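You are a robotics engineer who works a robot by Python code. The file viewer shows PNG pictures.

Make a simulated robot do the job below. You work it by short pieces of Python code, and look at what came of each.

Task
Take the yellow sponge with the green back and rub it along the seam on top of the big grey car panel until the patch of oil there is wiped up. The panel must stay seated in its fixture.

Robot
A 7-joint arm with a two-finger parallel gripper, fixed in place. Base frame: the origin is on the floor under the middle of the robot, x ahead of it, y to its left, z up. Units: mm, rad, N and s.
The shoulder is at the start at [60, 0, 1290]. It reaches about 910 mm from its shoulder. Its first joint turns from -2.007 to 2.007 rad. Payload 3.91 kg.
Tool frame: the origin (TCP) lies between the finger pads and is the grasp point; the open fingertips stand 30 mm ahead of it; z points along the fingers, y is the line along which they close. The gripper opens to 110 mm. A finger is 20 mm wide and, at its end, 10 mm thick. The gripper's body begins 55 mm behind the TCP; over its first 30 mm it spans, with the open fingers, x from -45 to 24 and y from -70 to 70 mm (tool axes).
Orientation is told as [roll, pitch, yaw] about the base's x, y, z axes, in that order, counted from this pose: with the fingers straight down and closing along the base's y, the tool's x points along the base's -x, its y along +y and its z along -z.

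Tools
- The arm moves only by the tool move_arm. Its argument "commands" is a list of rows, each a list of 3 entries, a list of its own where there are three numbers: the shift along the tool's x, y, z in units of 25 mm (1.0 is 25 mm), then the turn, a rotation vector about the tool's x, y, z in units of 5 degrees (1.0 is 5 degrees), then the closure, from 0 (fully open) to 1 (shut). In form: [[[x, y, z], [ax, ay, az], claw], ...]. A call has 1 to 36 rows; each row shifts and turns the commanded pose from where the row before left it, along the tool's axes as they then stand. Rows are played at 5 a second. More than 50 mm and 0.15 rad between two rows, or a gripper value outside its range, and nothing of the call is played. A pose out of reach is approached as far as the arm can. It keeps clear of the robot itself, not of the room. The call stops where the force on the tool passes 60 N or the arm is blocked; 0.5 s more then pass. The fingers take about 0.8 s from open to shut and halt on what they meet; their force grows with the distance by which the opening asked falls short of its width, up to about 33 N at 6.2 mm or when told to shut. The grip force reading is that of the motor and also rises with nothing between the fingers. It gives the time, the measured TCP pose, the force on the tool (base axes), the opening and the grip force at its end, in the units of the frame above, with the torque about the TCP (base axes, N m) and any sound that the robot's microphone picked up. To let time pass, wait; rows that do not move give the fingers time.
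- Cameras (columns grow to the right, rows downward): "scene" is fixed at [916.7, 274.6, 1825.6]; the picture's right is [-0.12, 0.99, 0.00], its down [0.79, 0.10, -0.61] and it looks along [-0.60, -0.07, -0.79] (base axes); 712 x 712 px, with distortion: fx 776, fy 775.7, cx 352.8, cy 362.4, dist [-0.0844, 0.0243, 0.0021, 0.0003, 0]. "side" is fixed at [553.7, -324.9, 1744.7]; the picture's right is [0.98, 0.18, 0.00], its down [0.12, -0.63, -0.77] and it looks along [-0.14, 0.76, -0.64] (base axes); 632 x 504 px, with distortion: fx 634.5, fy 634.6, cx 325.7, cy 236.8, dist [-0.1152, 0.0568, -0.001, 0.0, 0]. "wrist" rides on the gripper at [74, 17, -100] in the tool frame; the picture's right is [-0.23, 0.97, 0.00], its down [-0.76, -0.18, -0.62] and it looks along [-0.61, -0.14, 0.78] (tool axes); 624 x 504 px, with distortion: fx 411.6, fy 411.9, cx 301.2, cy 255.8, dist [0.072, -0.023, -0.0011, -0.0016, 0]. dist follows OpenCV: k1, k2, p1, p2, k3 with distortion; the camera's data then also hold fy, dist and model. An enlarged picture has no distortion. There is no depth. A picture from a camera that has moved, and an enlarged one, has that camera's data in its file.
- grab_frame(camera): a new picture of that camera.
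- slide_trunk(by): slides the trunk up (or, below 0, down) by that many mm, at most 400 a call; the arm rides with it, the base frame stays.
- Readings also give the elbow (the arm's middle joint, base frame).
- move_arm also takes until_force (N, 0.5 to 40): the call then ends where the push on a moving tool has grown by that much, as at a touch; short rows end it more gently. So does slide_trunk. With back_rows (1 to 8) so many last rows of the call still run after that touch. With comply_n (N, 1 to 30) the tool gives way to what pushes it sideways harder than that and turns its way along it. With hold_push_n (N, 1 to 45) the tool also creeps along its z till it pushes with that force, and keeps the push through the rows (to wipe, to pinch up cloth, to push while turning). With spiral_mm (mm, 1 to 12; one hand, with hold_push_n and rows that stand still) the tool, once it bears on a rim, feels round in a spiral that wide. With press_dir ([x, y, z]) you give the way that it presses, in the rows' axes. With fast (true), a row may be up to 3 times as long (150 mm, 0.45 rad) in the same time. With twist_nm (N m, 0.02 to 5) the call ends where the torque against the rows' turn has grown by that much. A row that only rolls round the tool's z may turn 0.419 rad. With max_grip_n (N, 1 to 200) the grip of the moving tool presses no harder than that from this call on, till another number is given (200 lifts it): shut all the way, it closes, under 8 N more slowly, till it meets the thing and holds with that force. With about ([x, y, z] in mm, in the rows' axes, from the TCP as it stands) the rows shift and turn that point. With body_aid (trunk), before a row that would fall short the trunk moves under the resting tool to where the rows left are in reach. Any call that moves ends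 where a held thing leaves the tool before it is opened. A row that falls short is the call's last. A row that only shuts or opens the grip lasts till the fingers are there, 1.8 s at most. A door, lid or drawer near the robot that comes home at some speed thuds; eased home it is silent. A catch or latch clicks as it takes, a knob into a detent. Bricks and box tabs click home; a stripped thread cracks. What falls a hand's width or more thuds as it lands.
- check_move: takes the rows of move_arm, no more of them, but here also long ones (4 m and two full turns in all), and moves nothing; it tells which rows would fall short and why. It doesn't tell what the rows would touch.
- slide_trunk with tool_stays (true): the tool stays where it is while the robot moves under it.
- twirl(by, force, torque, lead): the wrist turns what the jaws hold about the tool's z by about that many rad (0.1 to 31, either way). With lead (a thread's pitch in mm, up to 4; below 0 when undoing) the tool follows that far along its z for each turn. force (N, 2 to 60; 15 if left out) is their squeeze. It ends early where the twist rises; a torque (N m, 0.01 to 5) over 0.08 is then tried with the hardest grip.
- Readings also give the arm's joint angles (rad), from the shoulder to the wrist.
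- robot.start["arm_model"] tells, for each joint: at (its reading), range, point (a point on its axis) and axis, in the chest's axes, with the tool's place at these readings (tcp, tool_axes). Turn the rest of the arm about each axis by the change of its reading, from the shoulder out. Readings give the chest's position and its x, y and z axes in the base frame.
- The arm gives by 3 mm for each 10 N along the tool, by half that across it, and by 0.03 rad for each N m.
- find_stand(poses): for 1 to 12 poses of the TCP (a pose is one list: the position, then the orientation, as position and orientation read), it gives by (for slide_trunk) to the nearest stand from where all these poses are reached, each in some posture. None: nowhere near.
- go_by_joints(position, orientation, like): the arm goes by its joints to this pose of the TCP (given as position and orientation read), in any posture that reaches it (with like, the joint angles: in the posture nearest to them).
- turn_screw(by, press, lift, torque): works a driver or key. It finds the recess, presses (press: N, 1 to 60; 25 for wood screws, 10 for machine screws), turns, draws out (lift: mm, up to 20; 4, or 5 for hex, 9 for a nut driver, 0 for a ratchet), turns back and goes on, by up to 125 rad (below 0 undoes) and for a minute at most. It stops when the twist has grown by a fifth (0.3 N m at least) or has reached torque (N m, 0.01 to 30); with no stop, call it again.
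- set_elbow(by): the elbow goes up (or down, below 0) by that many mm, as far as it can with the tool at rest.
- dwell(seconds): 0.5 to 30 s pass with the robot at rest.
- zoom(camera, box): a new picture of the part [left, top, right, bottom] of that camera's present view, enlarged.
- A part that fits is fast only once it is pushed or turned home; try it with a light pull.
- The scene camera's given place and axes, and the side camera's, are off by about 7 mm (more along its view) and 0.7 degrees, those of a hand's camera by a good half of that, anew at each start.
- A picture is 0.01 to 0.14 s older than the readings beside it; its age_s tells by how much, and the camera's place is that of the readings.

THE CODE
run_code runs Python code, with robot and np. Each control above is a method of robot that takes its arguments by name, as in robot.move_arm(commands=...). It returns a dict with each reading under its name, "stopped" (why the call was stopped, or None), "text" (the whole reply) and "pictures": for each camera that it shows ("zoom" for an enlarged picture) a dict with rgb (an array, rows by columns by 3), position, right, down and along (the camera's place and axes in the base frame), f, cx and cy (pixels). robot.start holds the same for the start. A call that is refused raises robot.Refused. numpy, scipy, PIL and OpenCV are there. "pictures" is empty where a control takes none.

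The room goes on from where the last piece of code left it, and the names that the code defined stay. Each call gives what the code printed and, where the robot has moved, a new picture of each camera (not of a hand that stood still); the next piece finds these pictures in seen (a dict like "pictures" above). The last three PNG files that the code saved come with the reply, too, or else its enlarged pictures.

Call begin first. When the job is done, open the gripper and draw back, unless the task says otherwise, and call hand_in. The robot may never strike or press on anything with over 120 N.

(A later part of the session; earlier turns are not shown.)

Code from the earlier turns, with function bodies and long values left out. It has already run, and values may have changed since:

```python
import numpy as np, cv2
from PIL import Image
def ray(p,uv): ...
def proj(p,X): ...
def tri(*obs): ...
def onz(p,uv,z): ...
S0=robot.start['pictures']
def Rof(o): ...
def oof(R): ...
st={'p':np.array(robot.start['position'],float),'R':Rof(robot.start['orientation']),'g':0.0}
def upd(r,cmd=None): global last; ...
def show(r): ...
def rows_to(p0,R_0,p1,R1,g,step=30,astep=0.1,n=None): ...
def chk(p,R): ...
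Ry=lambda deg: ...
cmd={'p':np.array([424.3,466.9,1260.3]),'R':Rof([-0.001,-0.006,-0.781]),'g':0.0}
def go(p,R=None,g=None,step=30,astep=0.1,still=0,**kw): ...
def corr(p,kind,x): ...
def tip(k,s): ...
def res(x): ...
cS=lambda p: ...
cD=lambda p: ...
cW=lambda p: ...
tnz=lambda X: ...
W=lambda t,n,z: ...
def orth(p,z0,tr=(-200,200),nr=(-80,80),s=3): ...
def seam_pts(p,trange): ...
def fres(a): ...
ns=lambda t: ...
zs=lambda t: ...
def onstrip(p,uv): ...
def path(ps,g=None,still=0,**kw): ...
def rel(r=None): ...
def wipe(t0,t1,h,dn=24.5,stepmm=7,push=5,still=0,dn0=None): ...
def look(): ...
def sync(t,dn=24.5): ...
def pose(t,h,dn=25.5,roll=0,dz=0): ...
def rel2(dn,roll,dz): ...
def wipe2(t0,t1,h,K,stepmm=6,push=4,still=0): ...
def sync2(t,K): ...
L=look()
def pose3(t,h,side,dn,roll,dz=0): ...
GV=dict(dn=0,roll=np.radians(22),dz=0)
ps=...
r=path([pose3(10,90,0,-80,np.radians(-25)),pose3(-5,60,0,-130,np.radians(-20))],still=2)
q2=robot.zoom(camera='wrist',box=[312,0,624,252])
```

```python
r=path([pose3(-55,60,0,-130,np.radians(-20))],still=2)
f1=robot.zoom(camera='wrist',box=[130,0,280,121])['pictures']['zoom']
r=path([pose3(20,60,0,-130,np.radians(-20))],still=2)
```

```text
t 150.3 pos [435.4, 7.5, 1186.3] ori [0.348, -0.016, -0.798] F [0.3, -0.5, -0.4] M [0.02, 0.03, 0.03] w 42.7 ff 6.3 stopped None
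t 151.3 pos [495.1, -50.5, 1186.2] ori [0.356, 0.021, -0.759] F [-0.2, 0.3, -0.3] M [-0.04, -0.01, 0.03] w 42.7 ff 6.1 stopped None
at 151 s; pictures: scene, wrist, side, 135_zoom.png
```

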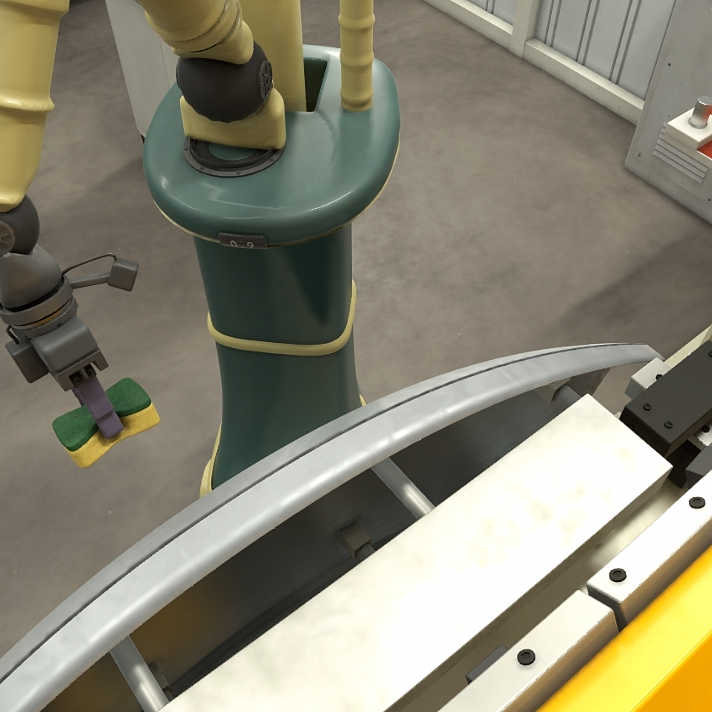

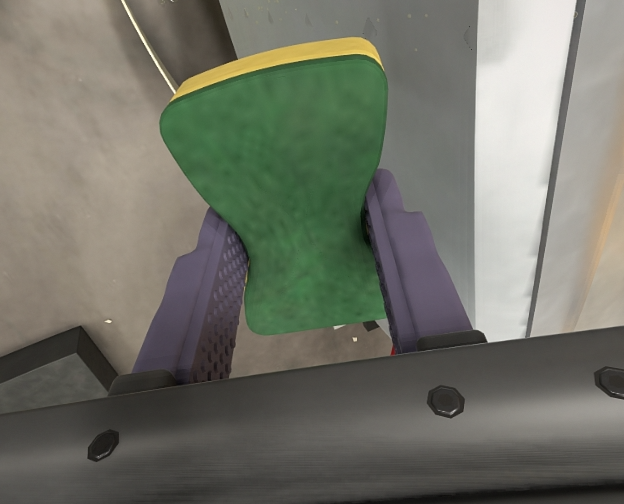

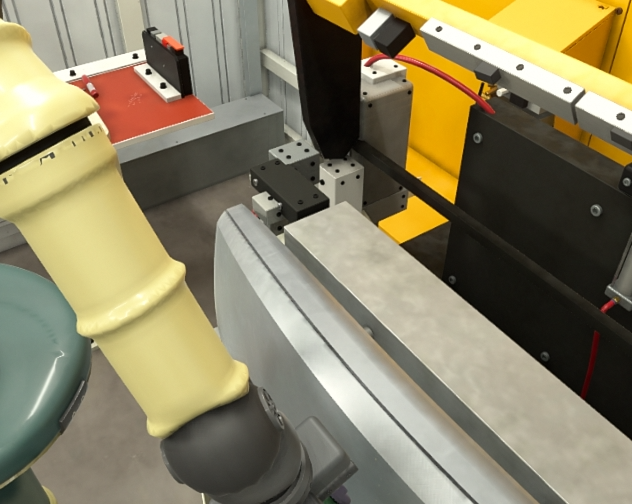

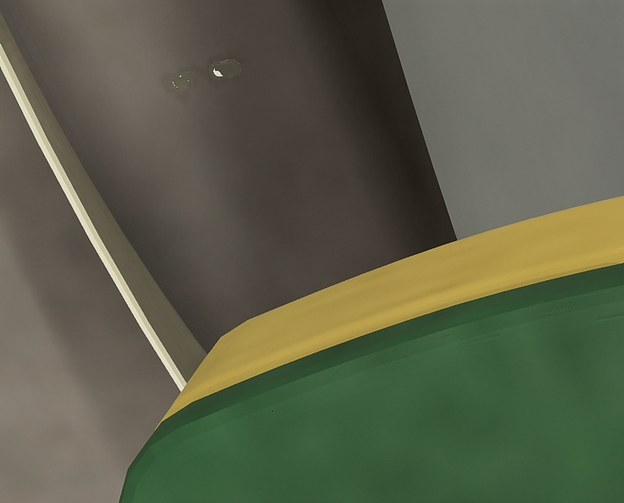

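```python
wq=cW(q2['pictures']['zoom']);sd=cD(L[1])
for u,v in [((284,80),(51,314)),((322,87),(60,291)),((232,135),(71,392)),((200,131),(64,419)),((213,189),(102,453))]:
    X,e=tri((wq,u),(sd,v));X=tnz(X);print(X,e,'dn %.1f dz %.1f'%(X[1]-ns(X[0]),X[2]-zs(X[0])))
g1=robot.zoom(camera='wrist',box=[215,0,415,161])['pictures']['zoom']
r=path([pose3(25,100,0,-90,np.radians(-30))],still=2)
g2=robot.zoom(camera='wrist',box=[120,0,370,202])['pictures']['zoom']
```

```text
[ -20.36  -58.46 1096.59] [0.0, 0.0] dn -33.2 dz -36.7
[ -19.55  -56.62 1108.27] [0.1, 0.1] dn -31.4 dz -25.0
[  -5.49  -61.23 1078.32] [0.0, 0.0] dn -36.5 dz -54.9
[  -5.14  -63.15 1065.53] [0.0, 0.0] dn -38.4 dz -67.7
[  10.68  -61.81 1069.3 ] [0.1, 0.1] dn -37.8 dz -63.8
t 152.4 pos [503.6, -48.3, 1217.3] ori [0.529, 0.014, -0.758] F [0.7, -0.9, -0.7] M [0.02, -0.04, -0.02] w 42.7 ff 6.5 stopped None
at 152 s; pictures: scene, wrist, side, 138_zoom.png, 140_zoom.png
```

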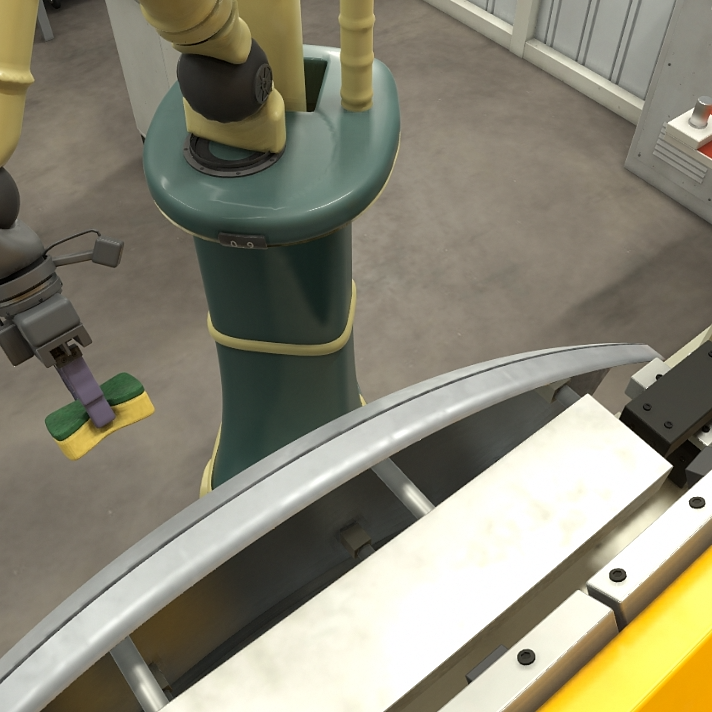

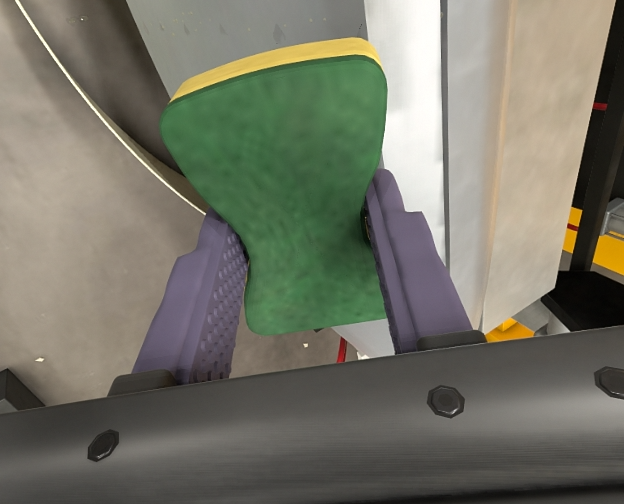

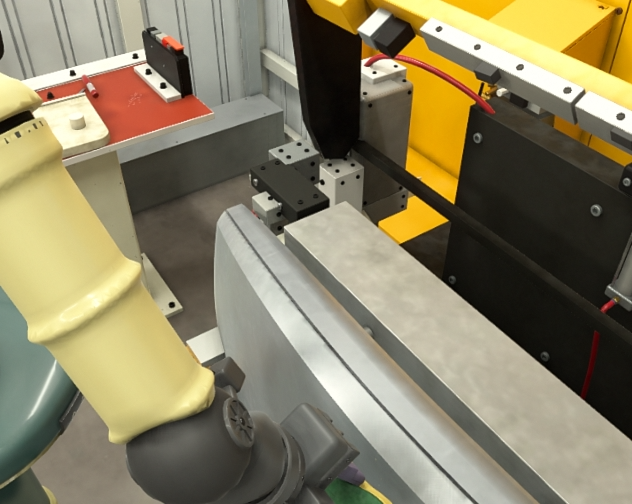

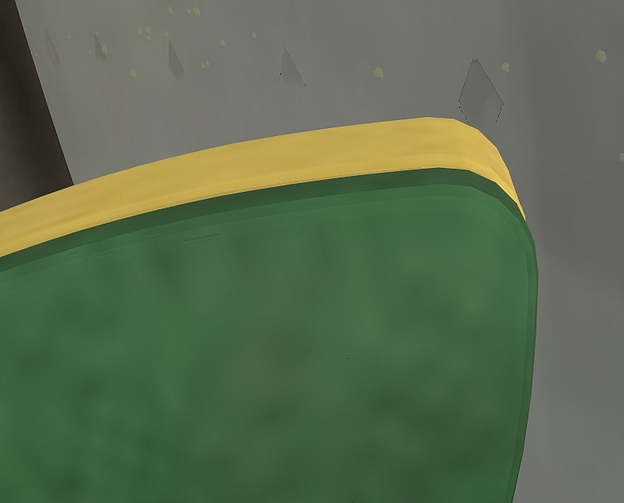

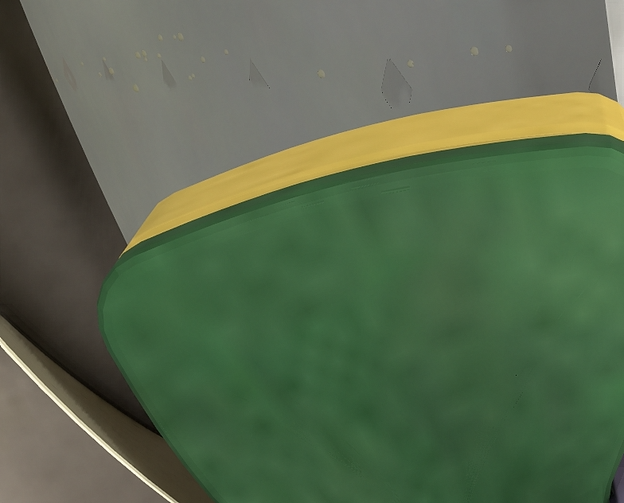

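```python
for u,v in [((601,56),(475,50)),((506,67),(411,63)),((378,73),(321,73)),((254,35),(227,51)),((222,43),(203,59)),((198,11),(180,36)),((133,73),(136,87)),((104,50),(111,76))]:
    X,e=tri((cW(g1),u),(cW(g2),v));X=tnz(X);print(X,e,'dn %.1f dz %.1f'%(X[1]-ns(X[0]),X[2]-zs(X[0])))
def chkpath(ps):
    rows=[];p0,R_=cmd['p'],cmd['R']
    for p,R in ps:
        rows+=rows_to(p0,R_,p,R,cmd['g'],150,0.3);p0,R_=p,R
    print(len(rows),robot.check_move(commands=rows)['text'])
for dz,dn,ro in [(-50,-36,-81),(-120,-46,-83),(-200,-54,-85),(-300,-58,-89)]:
    chkpath([pose3(-3,80,0,-36,np.radians(-81),-50),pose3(-3,80,0,dn,np.radians(ro),dz),pose3(-3,38,0,dn,np.radians(ro),dz)])
```

```text
[  -9.94  -78.08 1092.08] [0.4, 0.4] dn -53.2 dz -41.2
[  -7.52  -80.02 1065.14] [0.5, 0.5] dn -55.2 dz -68.1
[  -5.45  -84.64 1021.1 ] [0.5, 0.5] dn -59.9 dz -112.1
[-10.31 -85.57 952.27] [0.5, 0.5] dn -60.7 dz -181.0
[ -7.74 -85.65 925.92] [0.5, 0.5] dn -60.8 dz -207.3
[-15.96 -91.3  928.17] [0.9, 0.9] dn -66.2 dz -205.1
[  2.94 -88.59 836.95] [0.6, 0.6] dn -64.2 dz -296.2
[ 12.87 -49.92 631.6 ] [0.8, 0.8] dn -26.0 dz -501.5
5 every row is in reach
5 every row is in reach
6 every row is in reach
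6 every row is in reach
at 152 s; pictures: scene, wrist, side
```

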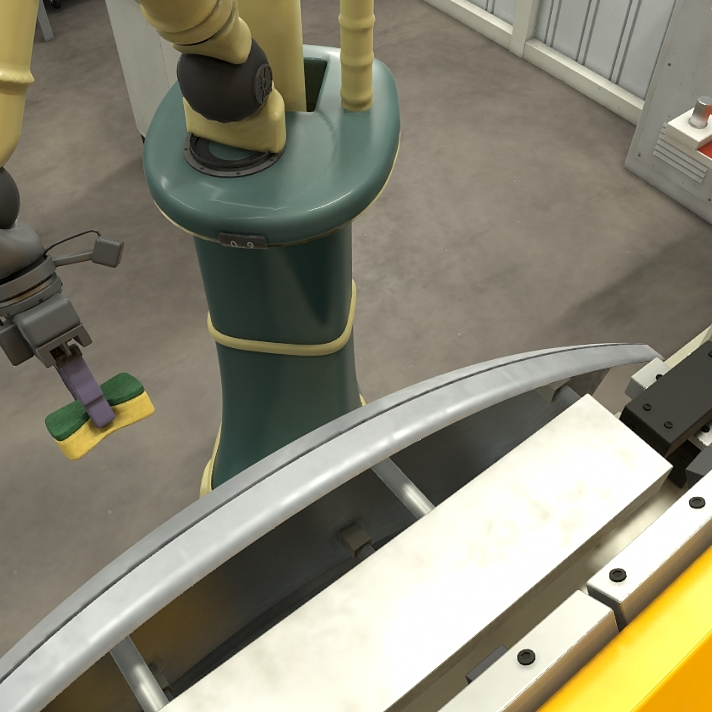

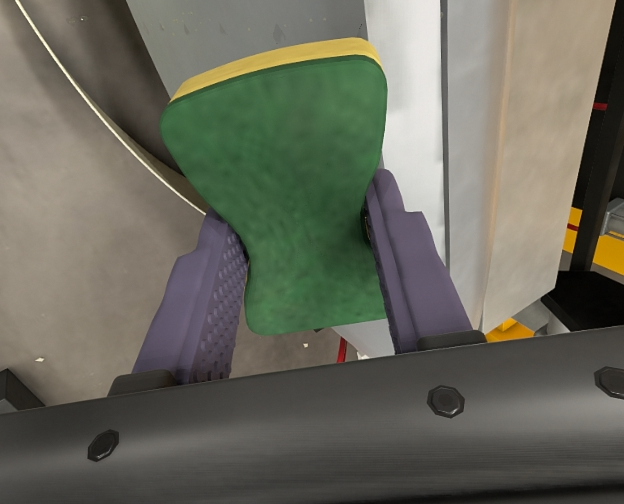

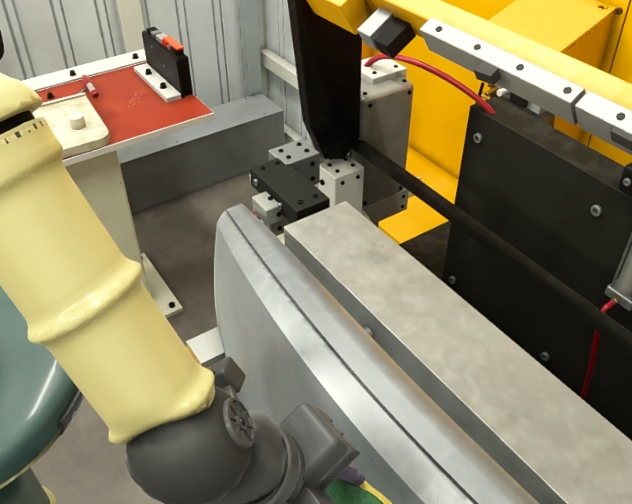

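```python
def wcam(pos,ori):
    R=Rof(ori);p=dict(S0['wrist']);R_0=Rof(robot.start['orientation']);p0=np.array(robot.start['position'])
    M=R@R_0.T
    p['position']=np.array(pos)+M@(S0['wrist']['position']-p0)
    for k in('right','down','along'):p[k]=M@S0['wrist'][k]
    return cW(p)
A=wcam([557.0,-17.7,1220.1],[0.444,0.026,-0.749]);B=wcam([475.2,-29.6,1187.9],[0.352,0.006,-0.77]);Cc=wcam([494.1,107.6,1150.7],[0.612,-0.018,-0.815])
for z in (0,200,400,500,600,700):
    print(z,'A',[tnz(onz(A,uv,z))[:2] for uv in[(28,0),(80,81),(150,160)]],'B',[tnz(onz(B,uv,z))[:2] for uv in[(123,0),(148,48),(173,92)]],'C',[tnz(onz(Cc,uv,z))[:2] for uv in[(0,173),(80,238),(165,282)]])
print(tri((A,(104,13)),(B,(177,6)),(Cc,(10,87))))
```

```text
0 A [array([ -52.69, -233.16]), array([ 129.52, -207.93]), array([ 374.66, -125.23])] B [array([ -35.67, -208.  ]), array([  72.78, -194.08]), array([ 188.69, -173.91])] C [array([ 159.29, -243.75]), array([ 397.69, -184.72]), array([673.81, -49.05])]
200 A [array([ -48.46, -219.1 ]), array([ 106.14, -197.7 ]), array([ 314.13, -127.53])] B [array([ -41.87, -206.34]), array([  49.75, -194.57]), array([ 147.66, -177.54])] C [array([ 106.95, -222.27]), array([ 306.91, -172.76]), array([538.51, -58.96])]
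400 A [array([ -44.23, -205.04]), array([  82.76, -187.46]), array([ 253.59, -129.83])] B [array([ -48.07, -204.67]), array([  26.71, -195.07]), array([ 106.63, -181.17])] C [array([  54.62, -200.79]), array([ 216.14, -160.79]), array([403.22, -68.87])]
500 A [array([ -42.12, -198.01]), array([  71.06, -182.34]), array([ 223.33, -130.98])] B [array([ -51.17, -203.84]), array([  15.19, -195.32]), array([  86.12, -182.98])] C [array([  28.45, -190.04]), array([ 170.75, -154.81]), array([335.57, -73.82])]
600 A [array([ -40.  , -190.99]), array([  59.37, -177.23]), array([ 193.06, -132.12])] B [array([ -54.27, -203.01]), array([   3.68, -195.57]), array([  65.6, -184.8])] C [array([   2.28, -179.3 ]), array([ 125.37, -148.83]), array([267.93, -78.78])]
700 A [array([ -37.88, -183.96]), array([  47.68, -172.11]), array([ 162.79, -133.27])] B [array([ -57.37, -202.18]), array([  -7.84, -195.82]), array([  45.09, -186.61])] C [array([ -23.89, -168.56]), array([  79.98, -142.84]), array([200.28, -83.73])]
(array([521.16,  25.91, 113.03]), [12.4, 4.6, 17.1])
at 152 s; pictures: none, as the robot has not moved
```

```python
FC=dict(dn=-35,roll=np.radians(-81),dz=-46)
r=path([pose3(10,100,0,-50,np.radians(-50),-20),pose3(-3,90,0,-38,np.radians(-70),-40),pose3(-3,75,0,**FC),pose3(-3,55,0,**FC)],still=1);rel2(**FC)
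print(r['elbow'],r['joint angles'])
```

```text
t 154.8 pos [517.4, 12.2, 1095.2] ori [1.417, 0.007, -0.772] F [-0.2, 0.3, -0.5] M [0.0, -0.02, 0.0] w 42.7 ff 6.2 stopped None
t -4.1 side -0.6 h 54.5  Ftool [ 0.35 -0.48  0.15]
[366.8, -194.2, 1435.0] [0.585, 1.1, 0.206, 2.234, 1.92, 1.3, -1.801]
at 155 s; pictures: scene, wrist, side
```

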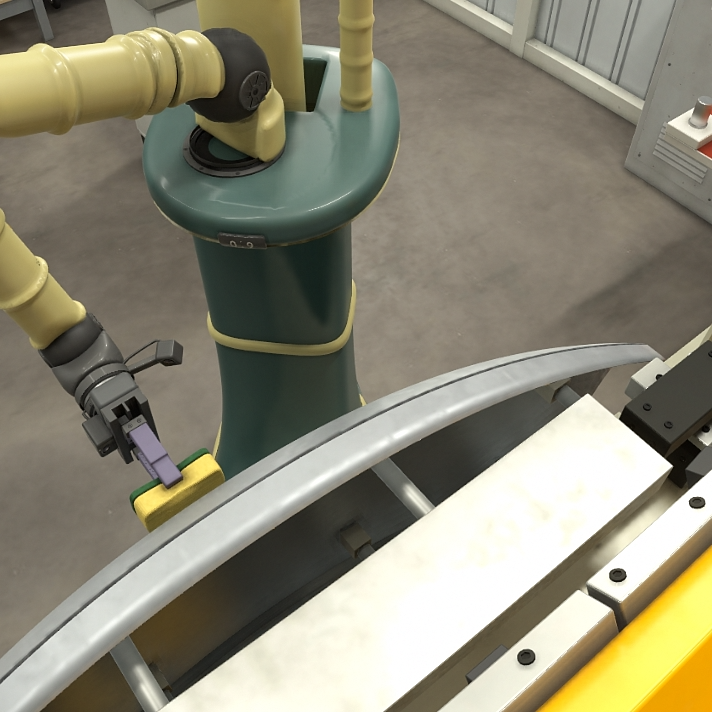

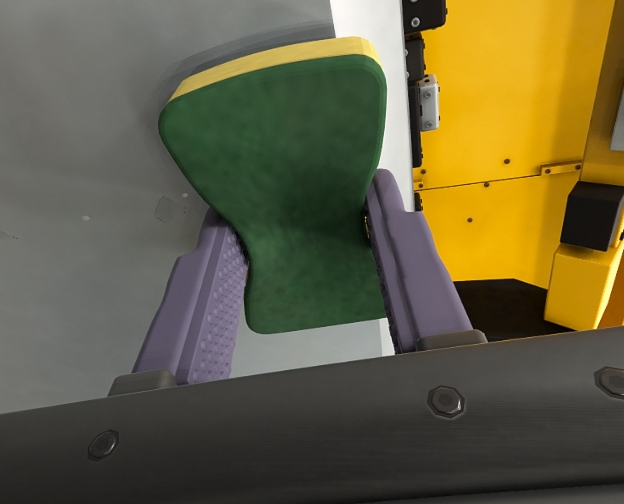

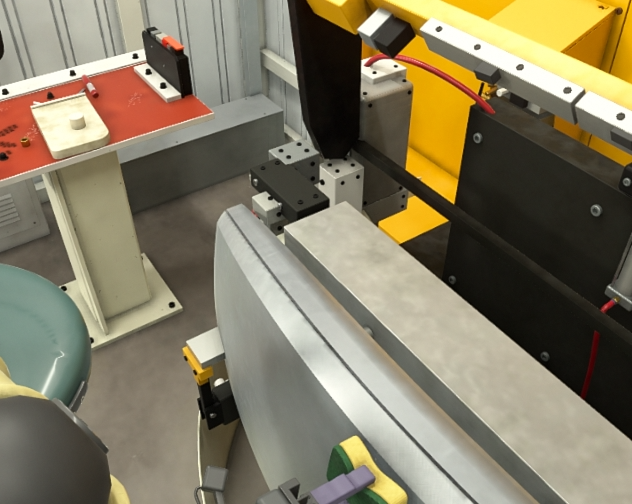

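```python
r=path([pose3(-3,h,0,**FC) for h in (50,46,43,41,39,37)],until_force=2.5);t,s,h=rel2(**FC)
log=[]
def facewipe(dist,droll,push=3,stepmm=6):
    n=int(np.ceil(abs(dist)/stepmm))
    rows=[[[0,-dist/n/25,0],[droll/n/5,0,0],cmd['g']]]*n
    r=robot.move_arm(commands=rows,hold_push_n=push,about=[0,0,40]);upd(r);show(r)
    cmd['p']=st['p'].copy();cmd['R']=st['R'].copy()
    c=tnz(st['p']+st['R']@[0,0,38.5]);log.append(c);print('contact',c,'roll',np.degrees(oof(st['R'])[0]),'Ftool',st['R'].T@r['ft_force'],'Mtool',st['R'].T@r['moment'],r['joint angles'],r['elbow'])
    return r
print(tnz(st['p']+st['R']@[0,0,38.5]))
r=facewipe(50,-1.5)
r=facewipe(50,-1.5)
```

```text
t 156.6 pos [527.0, 19.4, 1092.5] ori [1.417, 0.007, -0.77] F [-0.9, -1.5, 0.3] M [0.02, 0.0, -0.02] w 42.5 ff 6.5 stopped stopped in row 6: the force on the tool changed by as much as was asked; the commanded pose now lies on the row's line, as far along as the tool got
t -2.2 side -1.4 h 42.3  Ftool [-0.39  0.03 -1.73]
[  -0.77  -63.54 1086.6 ]
t 158.9 pos [521.9, 17.2, 1041.4] ori [1.444, 0.008, -0.773] F [-1.4, -1.8, 0.7] M [0.03, -0.04, 0.0] w 42.5 ff 6.7 stopped None
contact [  -2.58  -68.6  1036.53] roll 82.73510561689088 Ftool [-0.25  0.41 -2.34] Mtool [-0.05 -0.   -0.01] [0.571, 1.264, 0.201, 2.128, 1.909, 1.333, -1.857] [385.4, -201.4, 1375.0]
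t 161.2 pos [517.5, 13.5, 991.0] ori [1.47, 0.004, -0.771] F [-1.6, -2.2, 1.9] M [0.02, -0.04, -0.02] w 42.5 ff 6.3 stopped None
contact [ -3.   -74.22 987.13] roll 84.22479588423103 Ftool [-0.38  1.62 -2.87] Mtool [-0.04 -0.02 -0.01] [0.579, 1.412, 0.185, 2.016, 1.869, 1.367, -1.888] [389.4, -203.8, 1318.7]
at 161 s; pictures: scene, wrist, side
```

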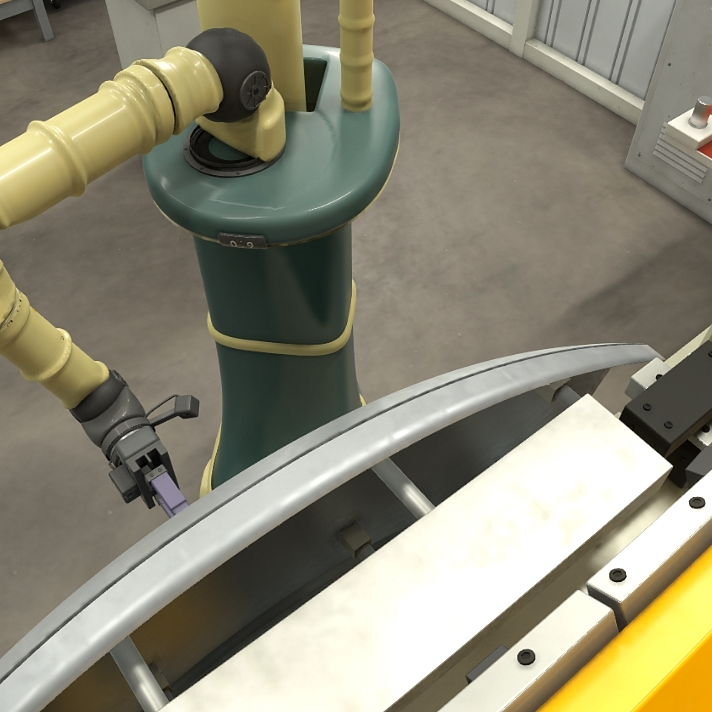

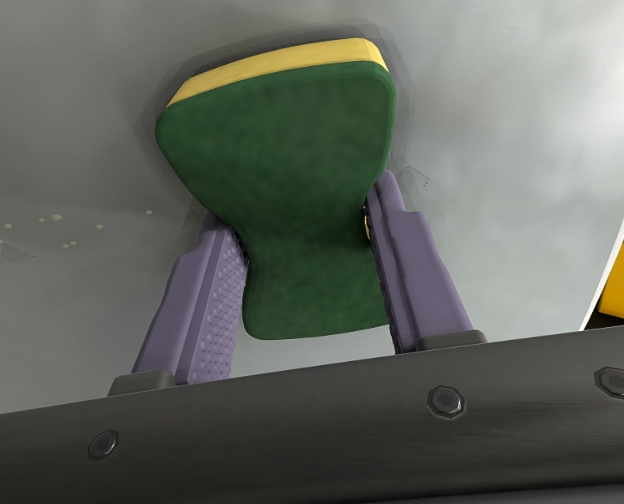

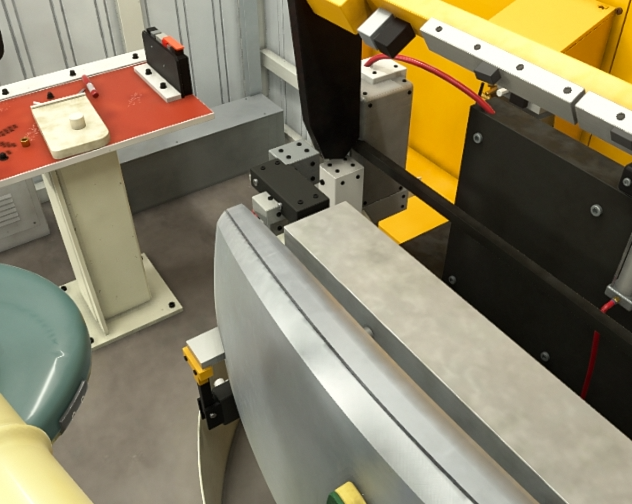

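```python
for i in range(3):
    r=facewipe(50,-1.8)
    if r['stopped'] or 'out of reach' in r['text']: print(r['text']);break
```

```text
t 163.5 pos [513.0, 10.8, 938.5] ori [1.506, 0.01, -0.769] F [-2.1, -1.6, 1.2] M [0.05, -0.02, -0.01] w 42.5 ff 6.4 stopped None
contact [ -4.24 -79.23 936.01] roll 86.28744394670197 Ftool [ 0.41  1.02 -2.68] Mtool [-0.05 -0.01  0.02] [0.59, 1.564, 0.173, 1.869, 1.815, 1.398, -1.881] [387.5, -215.6, 1256.1]
t 165.7 pos [511.3, 7.7, 888.6] ori [1.536, 0.013, -0.771] F [-2.5, -2.0, 1.1] M [0.03, -0.05, 0.0] w 42.6 ff 6.8 stopped None
contact [ -3.08 -82.54 887.26] roll 88.00631733209444 Ftool [ 0.41  0.98 -3.21] Mtool [-0.06  0.   -0.01] [0.595, 1.709, 0.168, 1.702, 1.773, 1.419, -1.855] [381.8, -206.9, 1201.1]
t 167.8 pos [509.7, 6.3, 836.7] ori [1.563, 0.008, -0.771] F [-2.4, -2.5, 2.1] M [0.02, -0.05, -0.03] w 42.6 ff 7.0 stopped None
contact [ -3.16 -84.64 836.4 ] roll 89.55330337894766 Ftool [-0.    2.07 -3.48] Mtool [-0.05 -0.03 -0.02] [0.599, 1.855, 0.166, 1.504, 1.731, 1.436, -1.806] [362.5, -201.4, 1148.6]
at 168 s; pictures: scene, wrist, side
```

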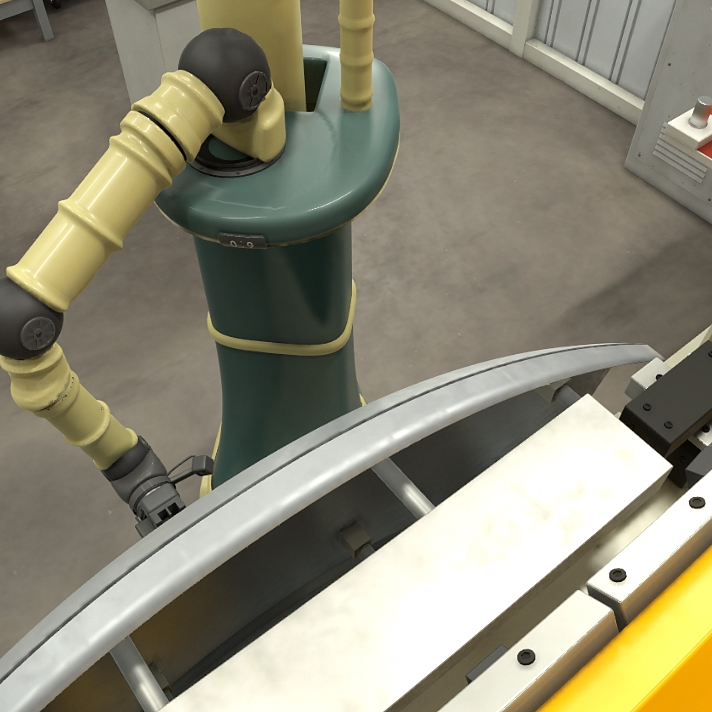

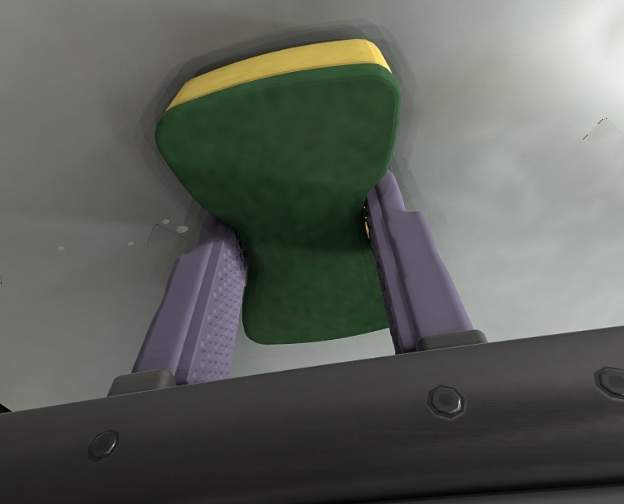

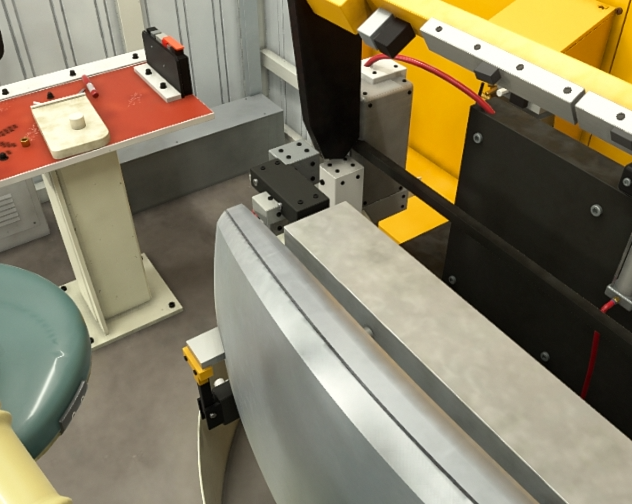

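```python
c=robot.check_move(commands=[[[0,-1,0],[-0.9/5,0,0],cmd['g']]]*4);print(c['text'])
if 'every row' in c['text']:
    for i in range(2):
        r=facewipe(45,-1.7)
        if r['stopped'] or 'out of reach' in r['text']: print(r['text']);break
```

```text
would fall short: row 2, 3, 4 (row 2: the arm would meet the robot's body; short by 13.0 mm and 0.0 rad; the last pose is in reach with the trunk moved by -100.0 mm; with body_aid the robot looks for a place from which the rows are in reach)
at 168 s; pictures: scene, wrist, side
```

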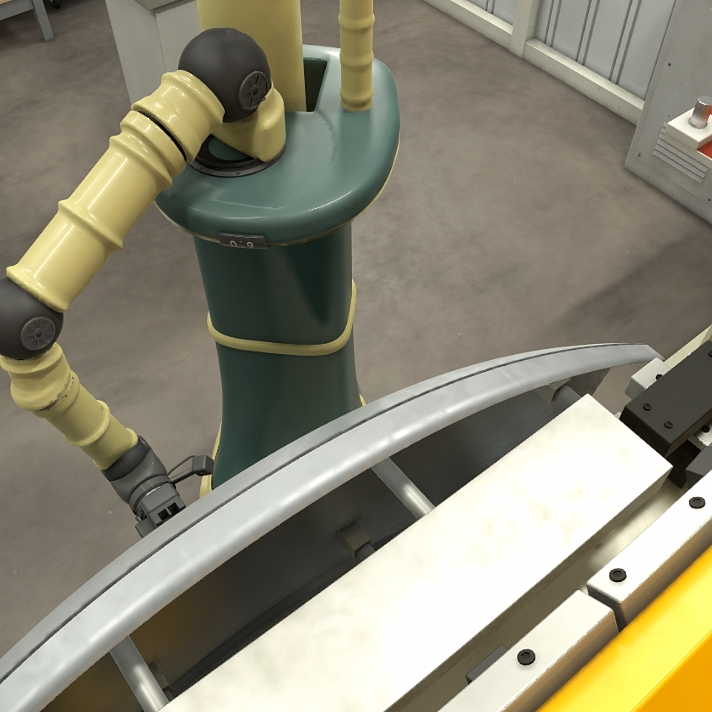

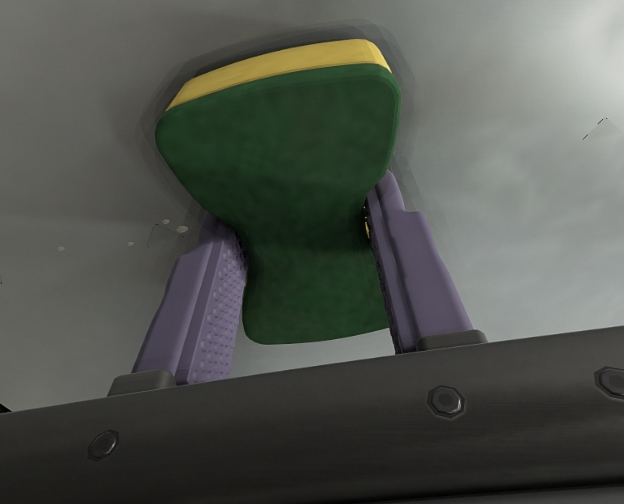

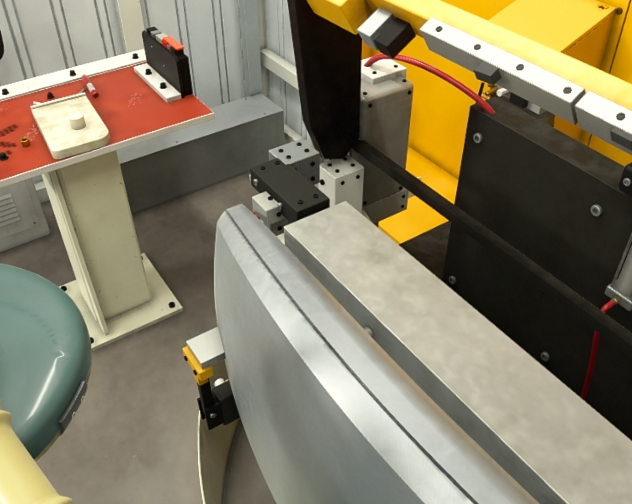

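```python
r=robot.slide_trunk(by=-95,until_force=6);upd(r);show(r);print(r['text'])
cmd['p']=st['p'].copy();cmd['R']=st['R'].copy()
```

```text
t 174.2 pos [509.0, 6.0, 740.7] ori [1.567, 0.005, -0.772] F [-3.3, -4.7, 1.3] M [0.04, -0.05, -0.01] w 43.0 ff 7.4 stopped None
time: 174.2
position: [509.0, 6.0, 740.7]
orientation: [1.567, 0.005, -0.772]
ft_force: [-3.3, -4.7, 1.3]
moment: [0.04, -0.05, -0.01]
width: 43.0
finger_force: 7.4
joint angles: [0.6, 1.862, 0.166, 1.496, 1.728, 1.44, -1.805]
elbow: [358.9, -197.9, 1047.1]
trunk travel left (down, up): [-781.0, 209.0]
chest position: [0.7, -0.5, 1197.9]
chest axes: [[1.0, 0.0, 0.0002], [0.0, 1.0, 0.0003], [-0.0002, -0.0003, 1.0]]
at 174 s; pictures: scene, wrist, side
```

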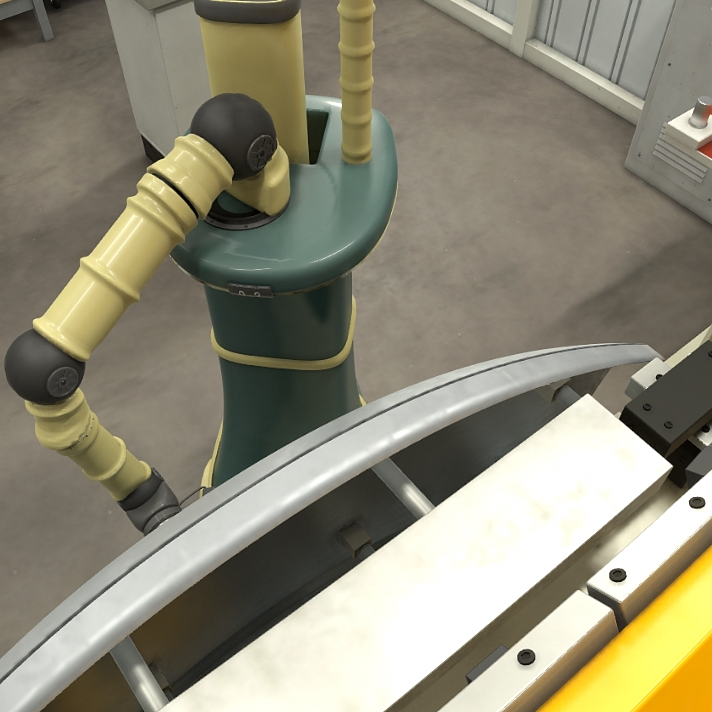

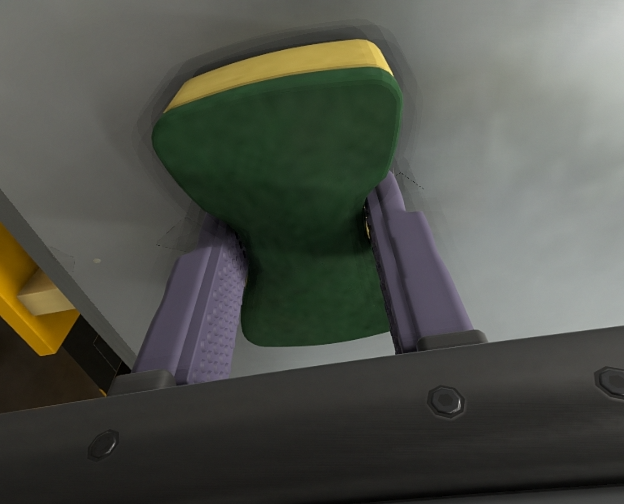

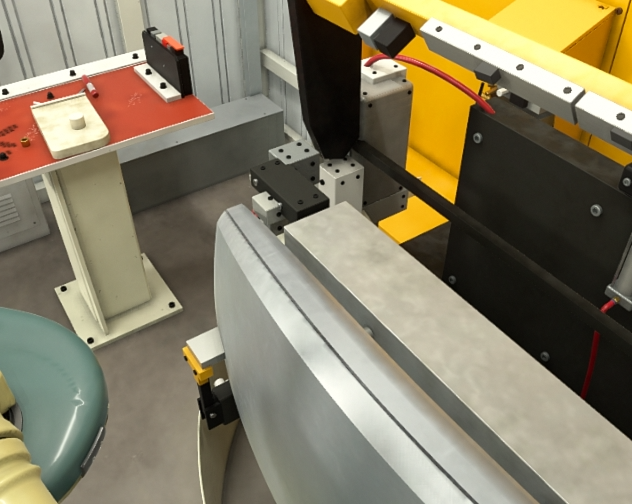

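```python
r=go(cmd['p']+cmd['R']@[0,0,-45],step=15)
r=robot.slide_trunk(by=95);upd(r);show(r)
cmd['p']=st['p'].copy();cmd['R']=st['R'].copy()
r=path([pose3(-3,85,0,-58,np.radians(-87),-230),pose3(-3,85,0,-48,np.radians(-84),-130)],still=1)
h1=robot.grab_frame(camera='wrist')
Image.fromarray(h1['pictures']['wrist']['rgb']).save('h1.png')
r=path([pose3(-3,85,0,**FC),pose3(-25,95,0,-25,np.radians(-65),-15)],still=1)
print(r['elbow'],r['joint angles'])
```

```text
t 175.5 pos [477.7, -22.8, 741.1] ori [1.561, 0.005, -0.772] F [0.4, -0.5, -0.1] M [-0.01, 0.01, -0.01] w 42.7 ff 6.1 stopped None
t 177.2 pos [477.9, -22.3, 835.8] ori [1.562, 0.008, -0.771] F [0.2, -0.9, 0.0] M [0.01, -0.01, 0.01] w 42.7 ff 5.7 stopped None
t 178.6 pos [488.5, -23.7, 1011.9] ori [1.47, 0.005, -0.764] F [-0.1, -0.5, -0.2] M [-0.03, 0.02, 0.01] w 42.7 ff 6.4 stopped None
t 180.2 pos [484.8, 10.7, 1157.6] ori [1.137, -0.002, -0.777] F [0.6, -0.1, 0.4] M [-0.01, -0.01, 0.0] w 42.7 ff 6.4 stopped None
[311.4, -133.5, 1556.0] [0.506, 0.733, 0.134, 2.433, 1.972, 1.061, -1.632]
at 180 s; pictures: scene, wrist, side, h1.png
```

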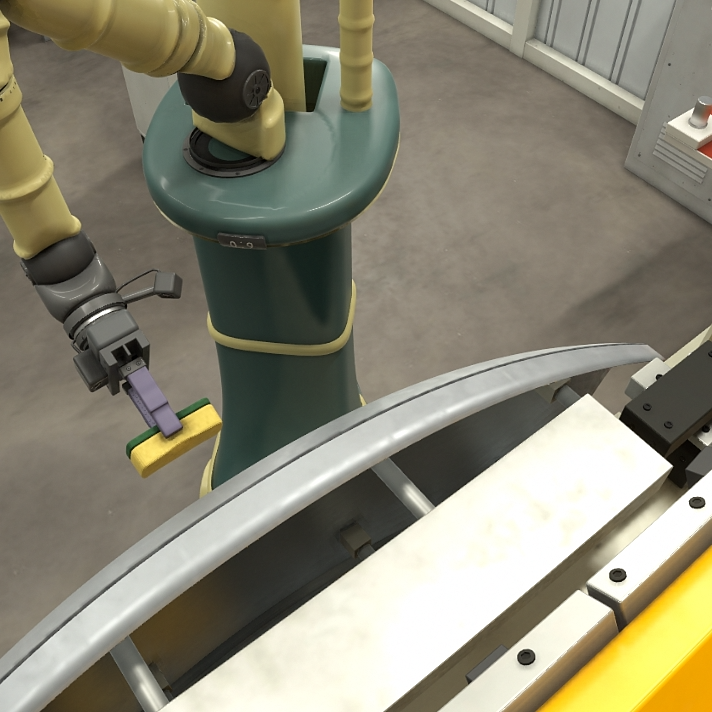

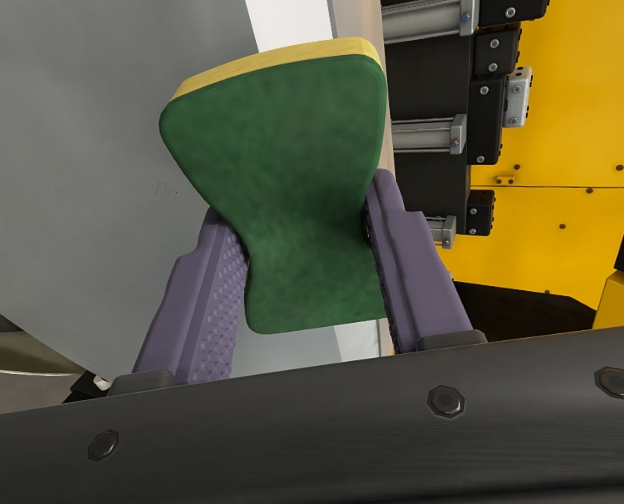

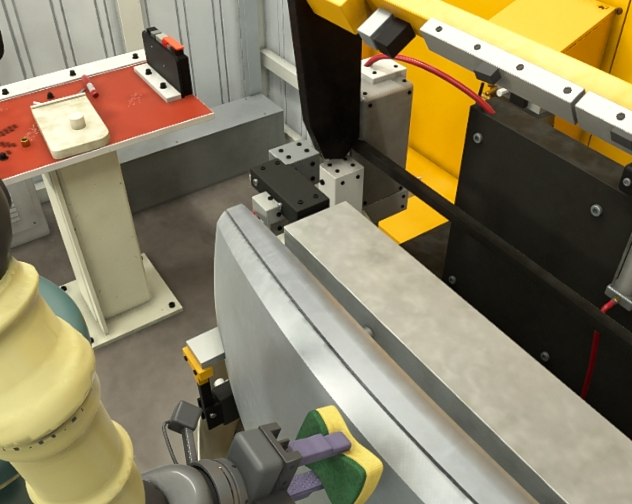

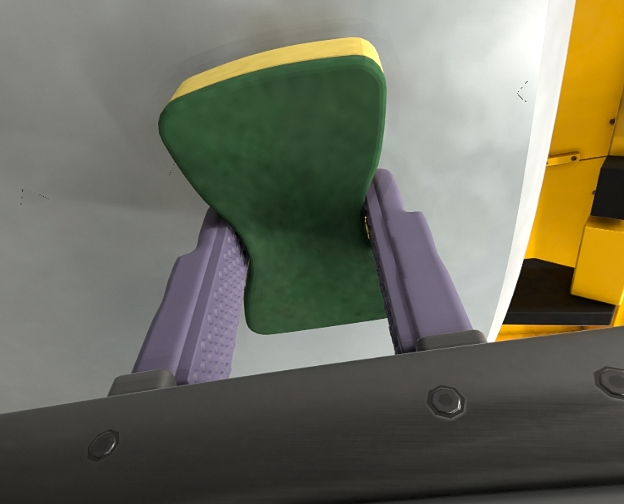

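```python
G2=dict(dn=0,roll=np.radians(-48),dz=0)
r=path([pose3(30,85,20,0,np.radians(-55)),pose3(62,65,26,**G2),pose3(62,50,26,**G2)]);rel2(**G2)
r=path([pose3(62,h,26,**G2) for h in (47,44,42,40,38.5,37)],until_force=3);t,s,h=rel2(**G2)
q1=robot.zoom(camera='scene',box=[130,470,270,610])
q2=robot.zoom(camera='wrist',box=[80,0,330,202])
```

```text
t 181.7 pos [615.4, 12.5, 1184.6] ori [0.845, 0.037, -0.734] F [0.5, 0.3, -0.2] M [-0.01, 0.04, -0.03] w 42.7 ff 5.9 stopped None
t 63.3 side 24.6 h 51.5  Ftool [-0.18  0.23  0.54]
t 183.3 pos [620.8, 19.8, 1177.7] ori [0.846, 0.034, -0.733] F [0.5, -0.6, 0.9] M [-0.04, -0.02, 0.02] w 42.7 ff 6.5 stopped None
t 62.7 side 25.5 h 40.2  Ftool [-0.74  0.61 -0.7 ]
at 183 s; pictures: scene, wrist, side, 169_zoom.png, 170_zoom.png
```

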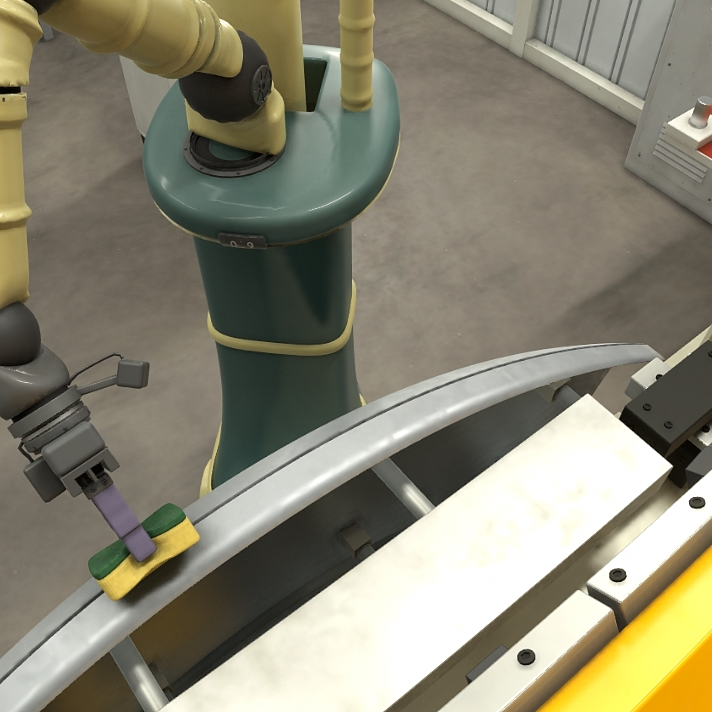

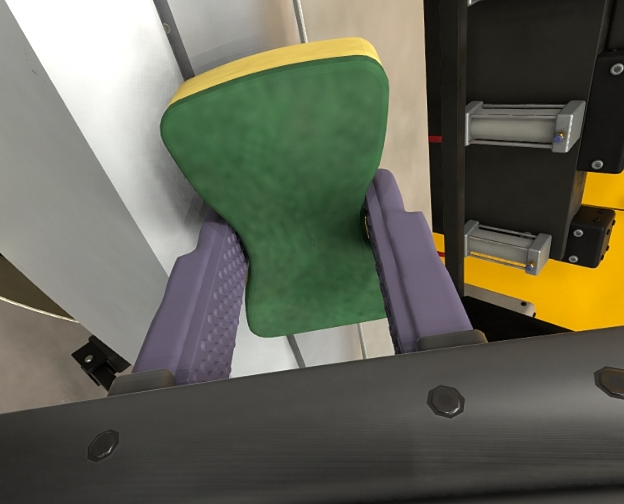

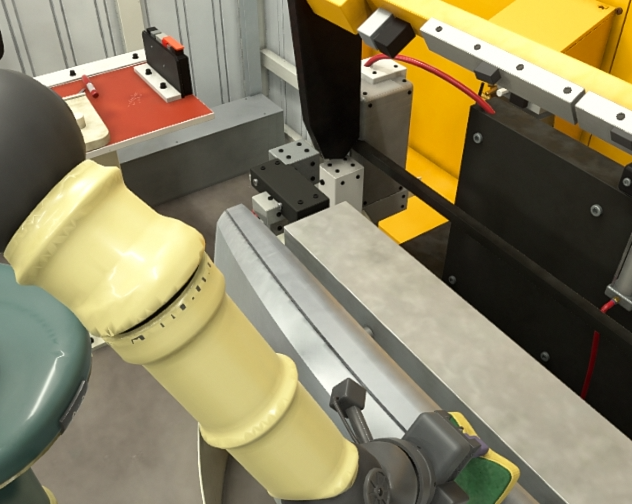

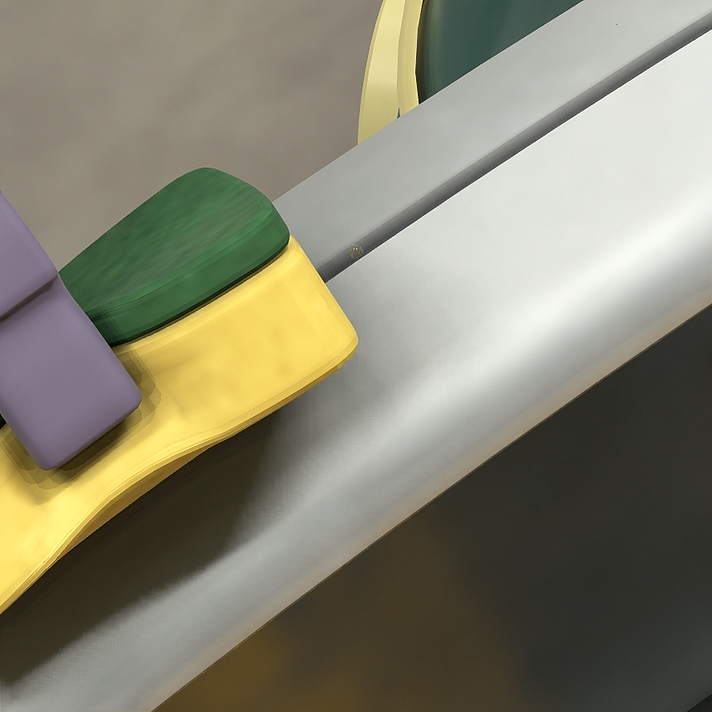

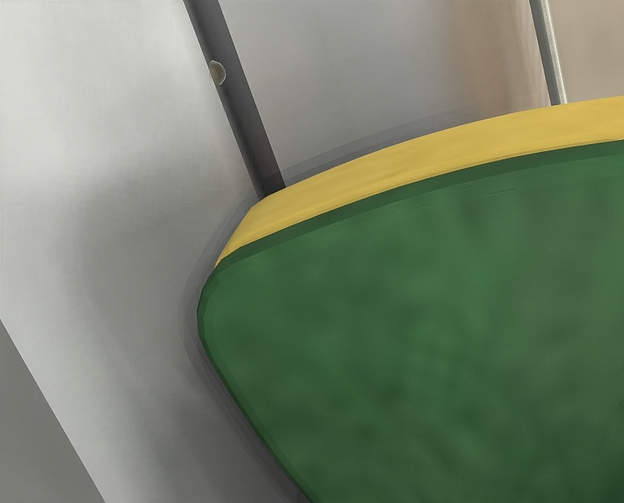

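```python
ps=[pose3(62,35.5,26,**G2),pose3(61,34,26,**G2)]+[pose3(t,34,26,**G2) for t in np.arange(58,22,-2.5)]+[pose3(t,34,27.5,**G2) for t in np.arange(25,66,2.5)]
r=path(ps,until_force=5);rel2(**G2)
q1=robot.zoom(camera='scene',box=[130,470,270,610])
q2=robot.zoom(camera='wrist',box=[80,0,330,202])
```

```text
t 190.5 pos [625.3, 20.3, 1174.3] ori [0.844, 0.034, -0.734] F [-1.3, 0.9, 1.8] M [0.0, 0.01, -0.02] w 42.7 ff 5.7 stopped None
t 65.7 side 25.3 h 35.5  Ftool [ 1.63  1.17 -1.31]
at 191 s; pictures: scene, wrist, side, 173_zoom.png, 174_zoom.png
```

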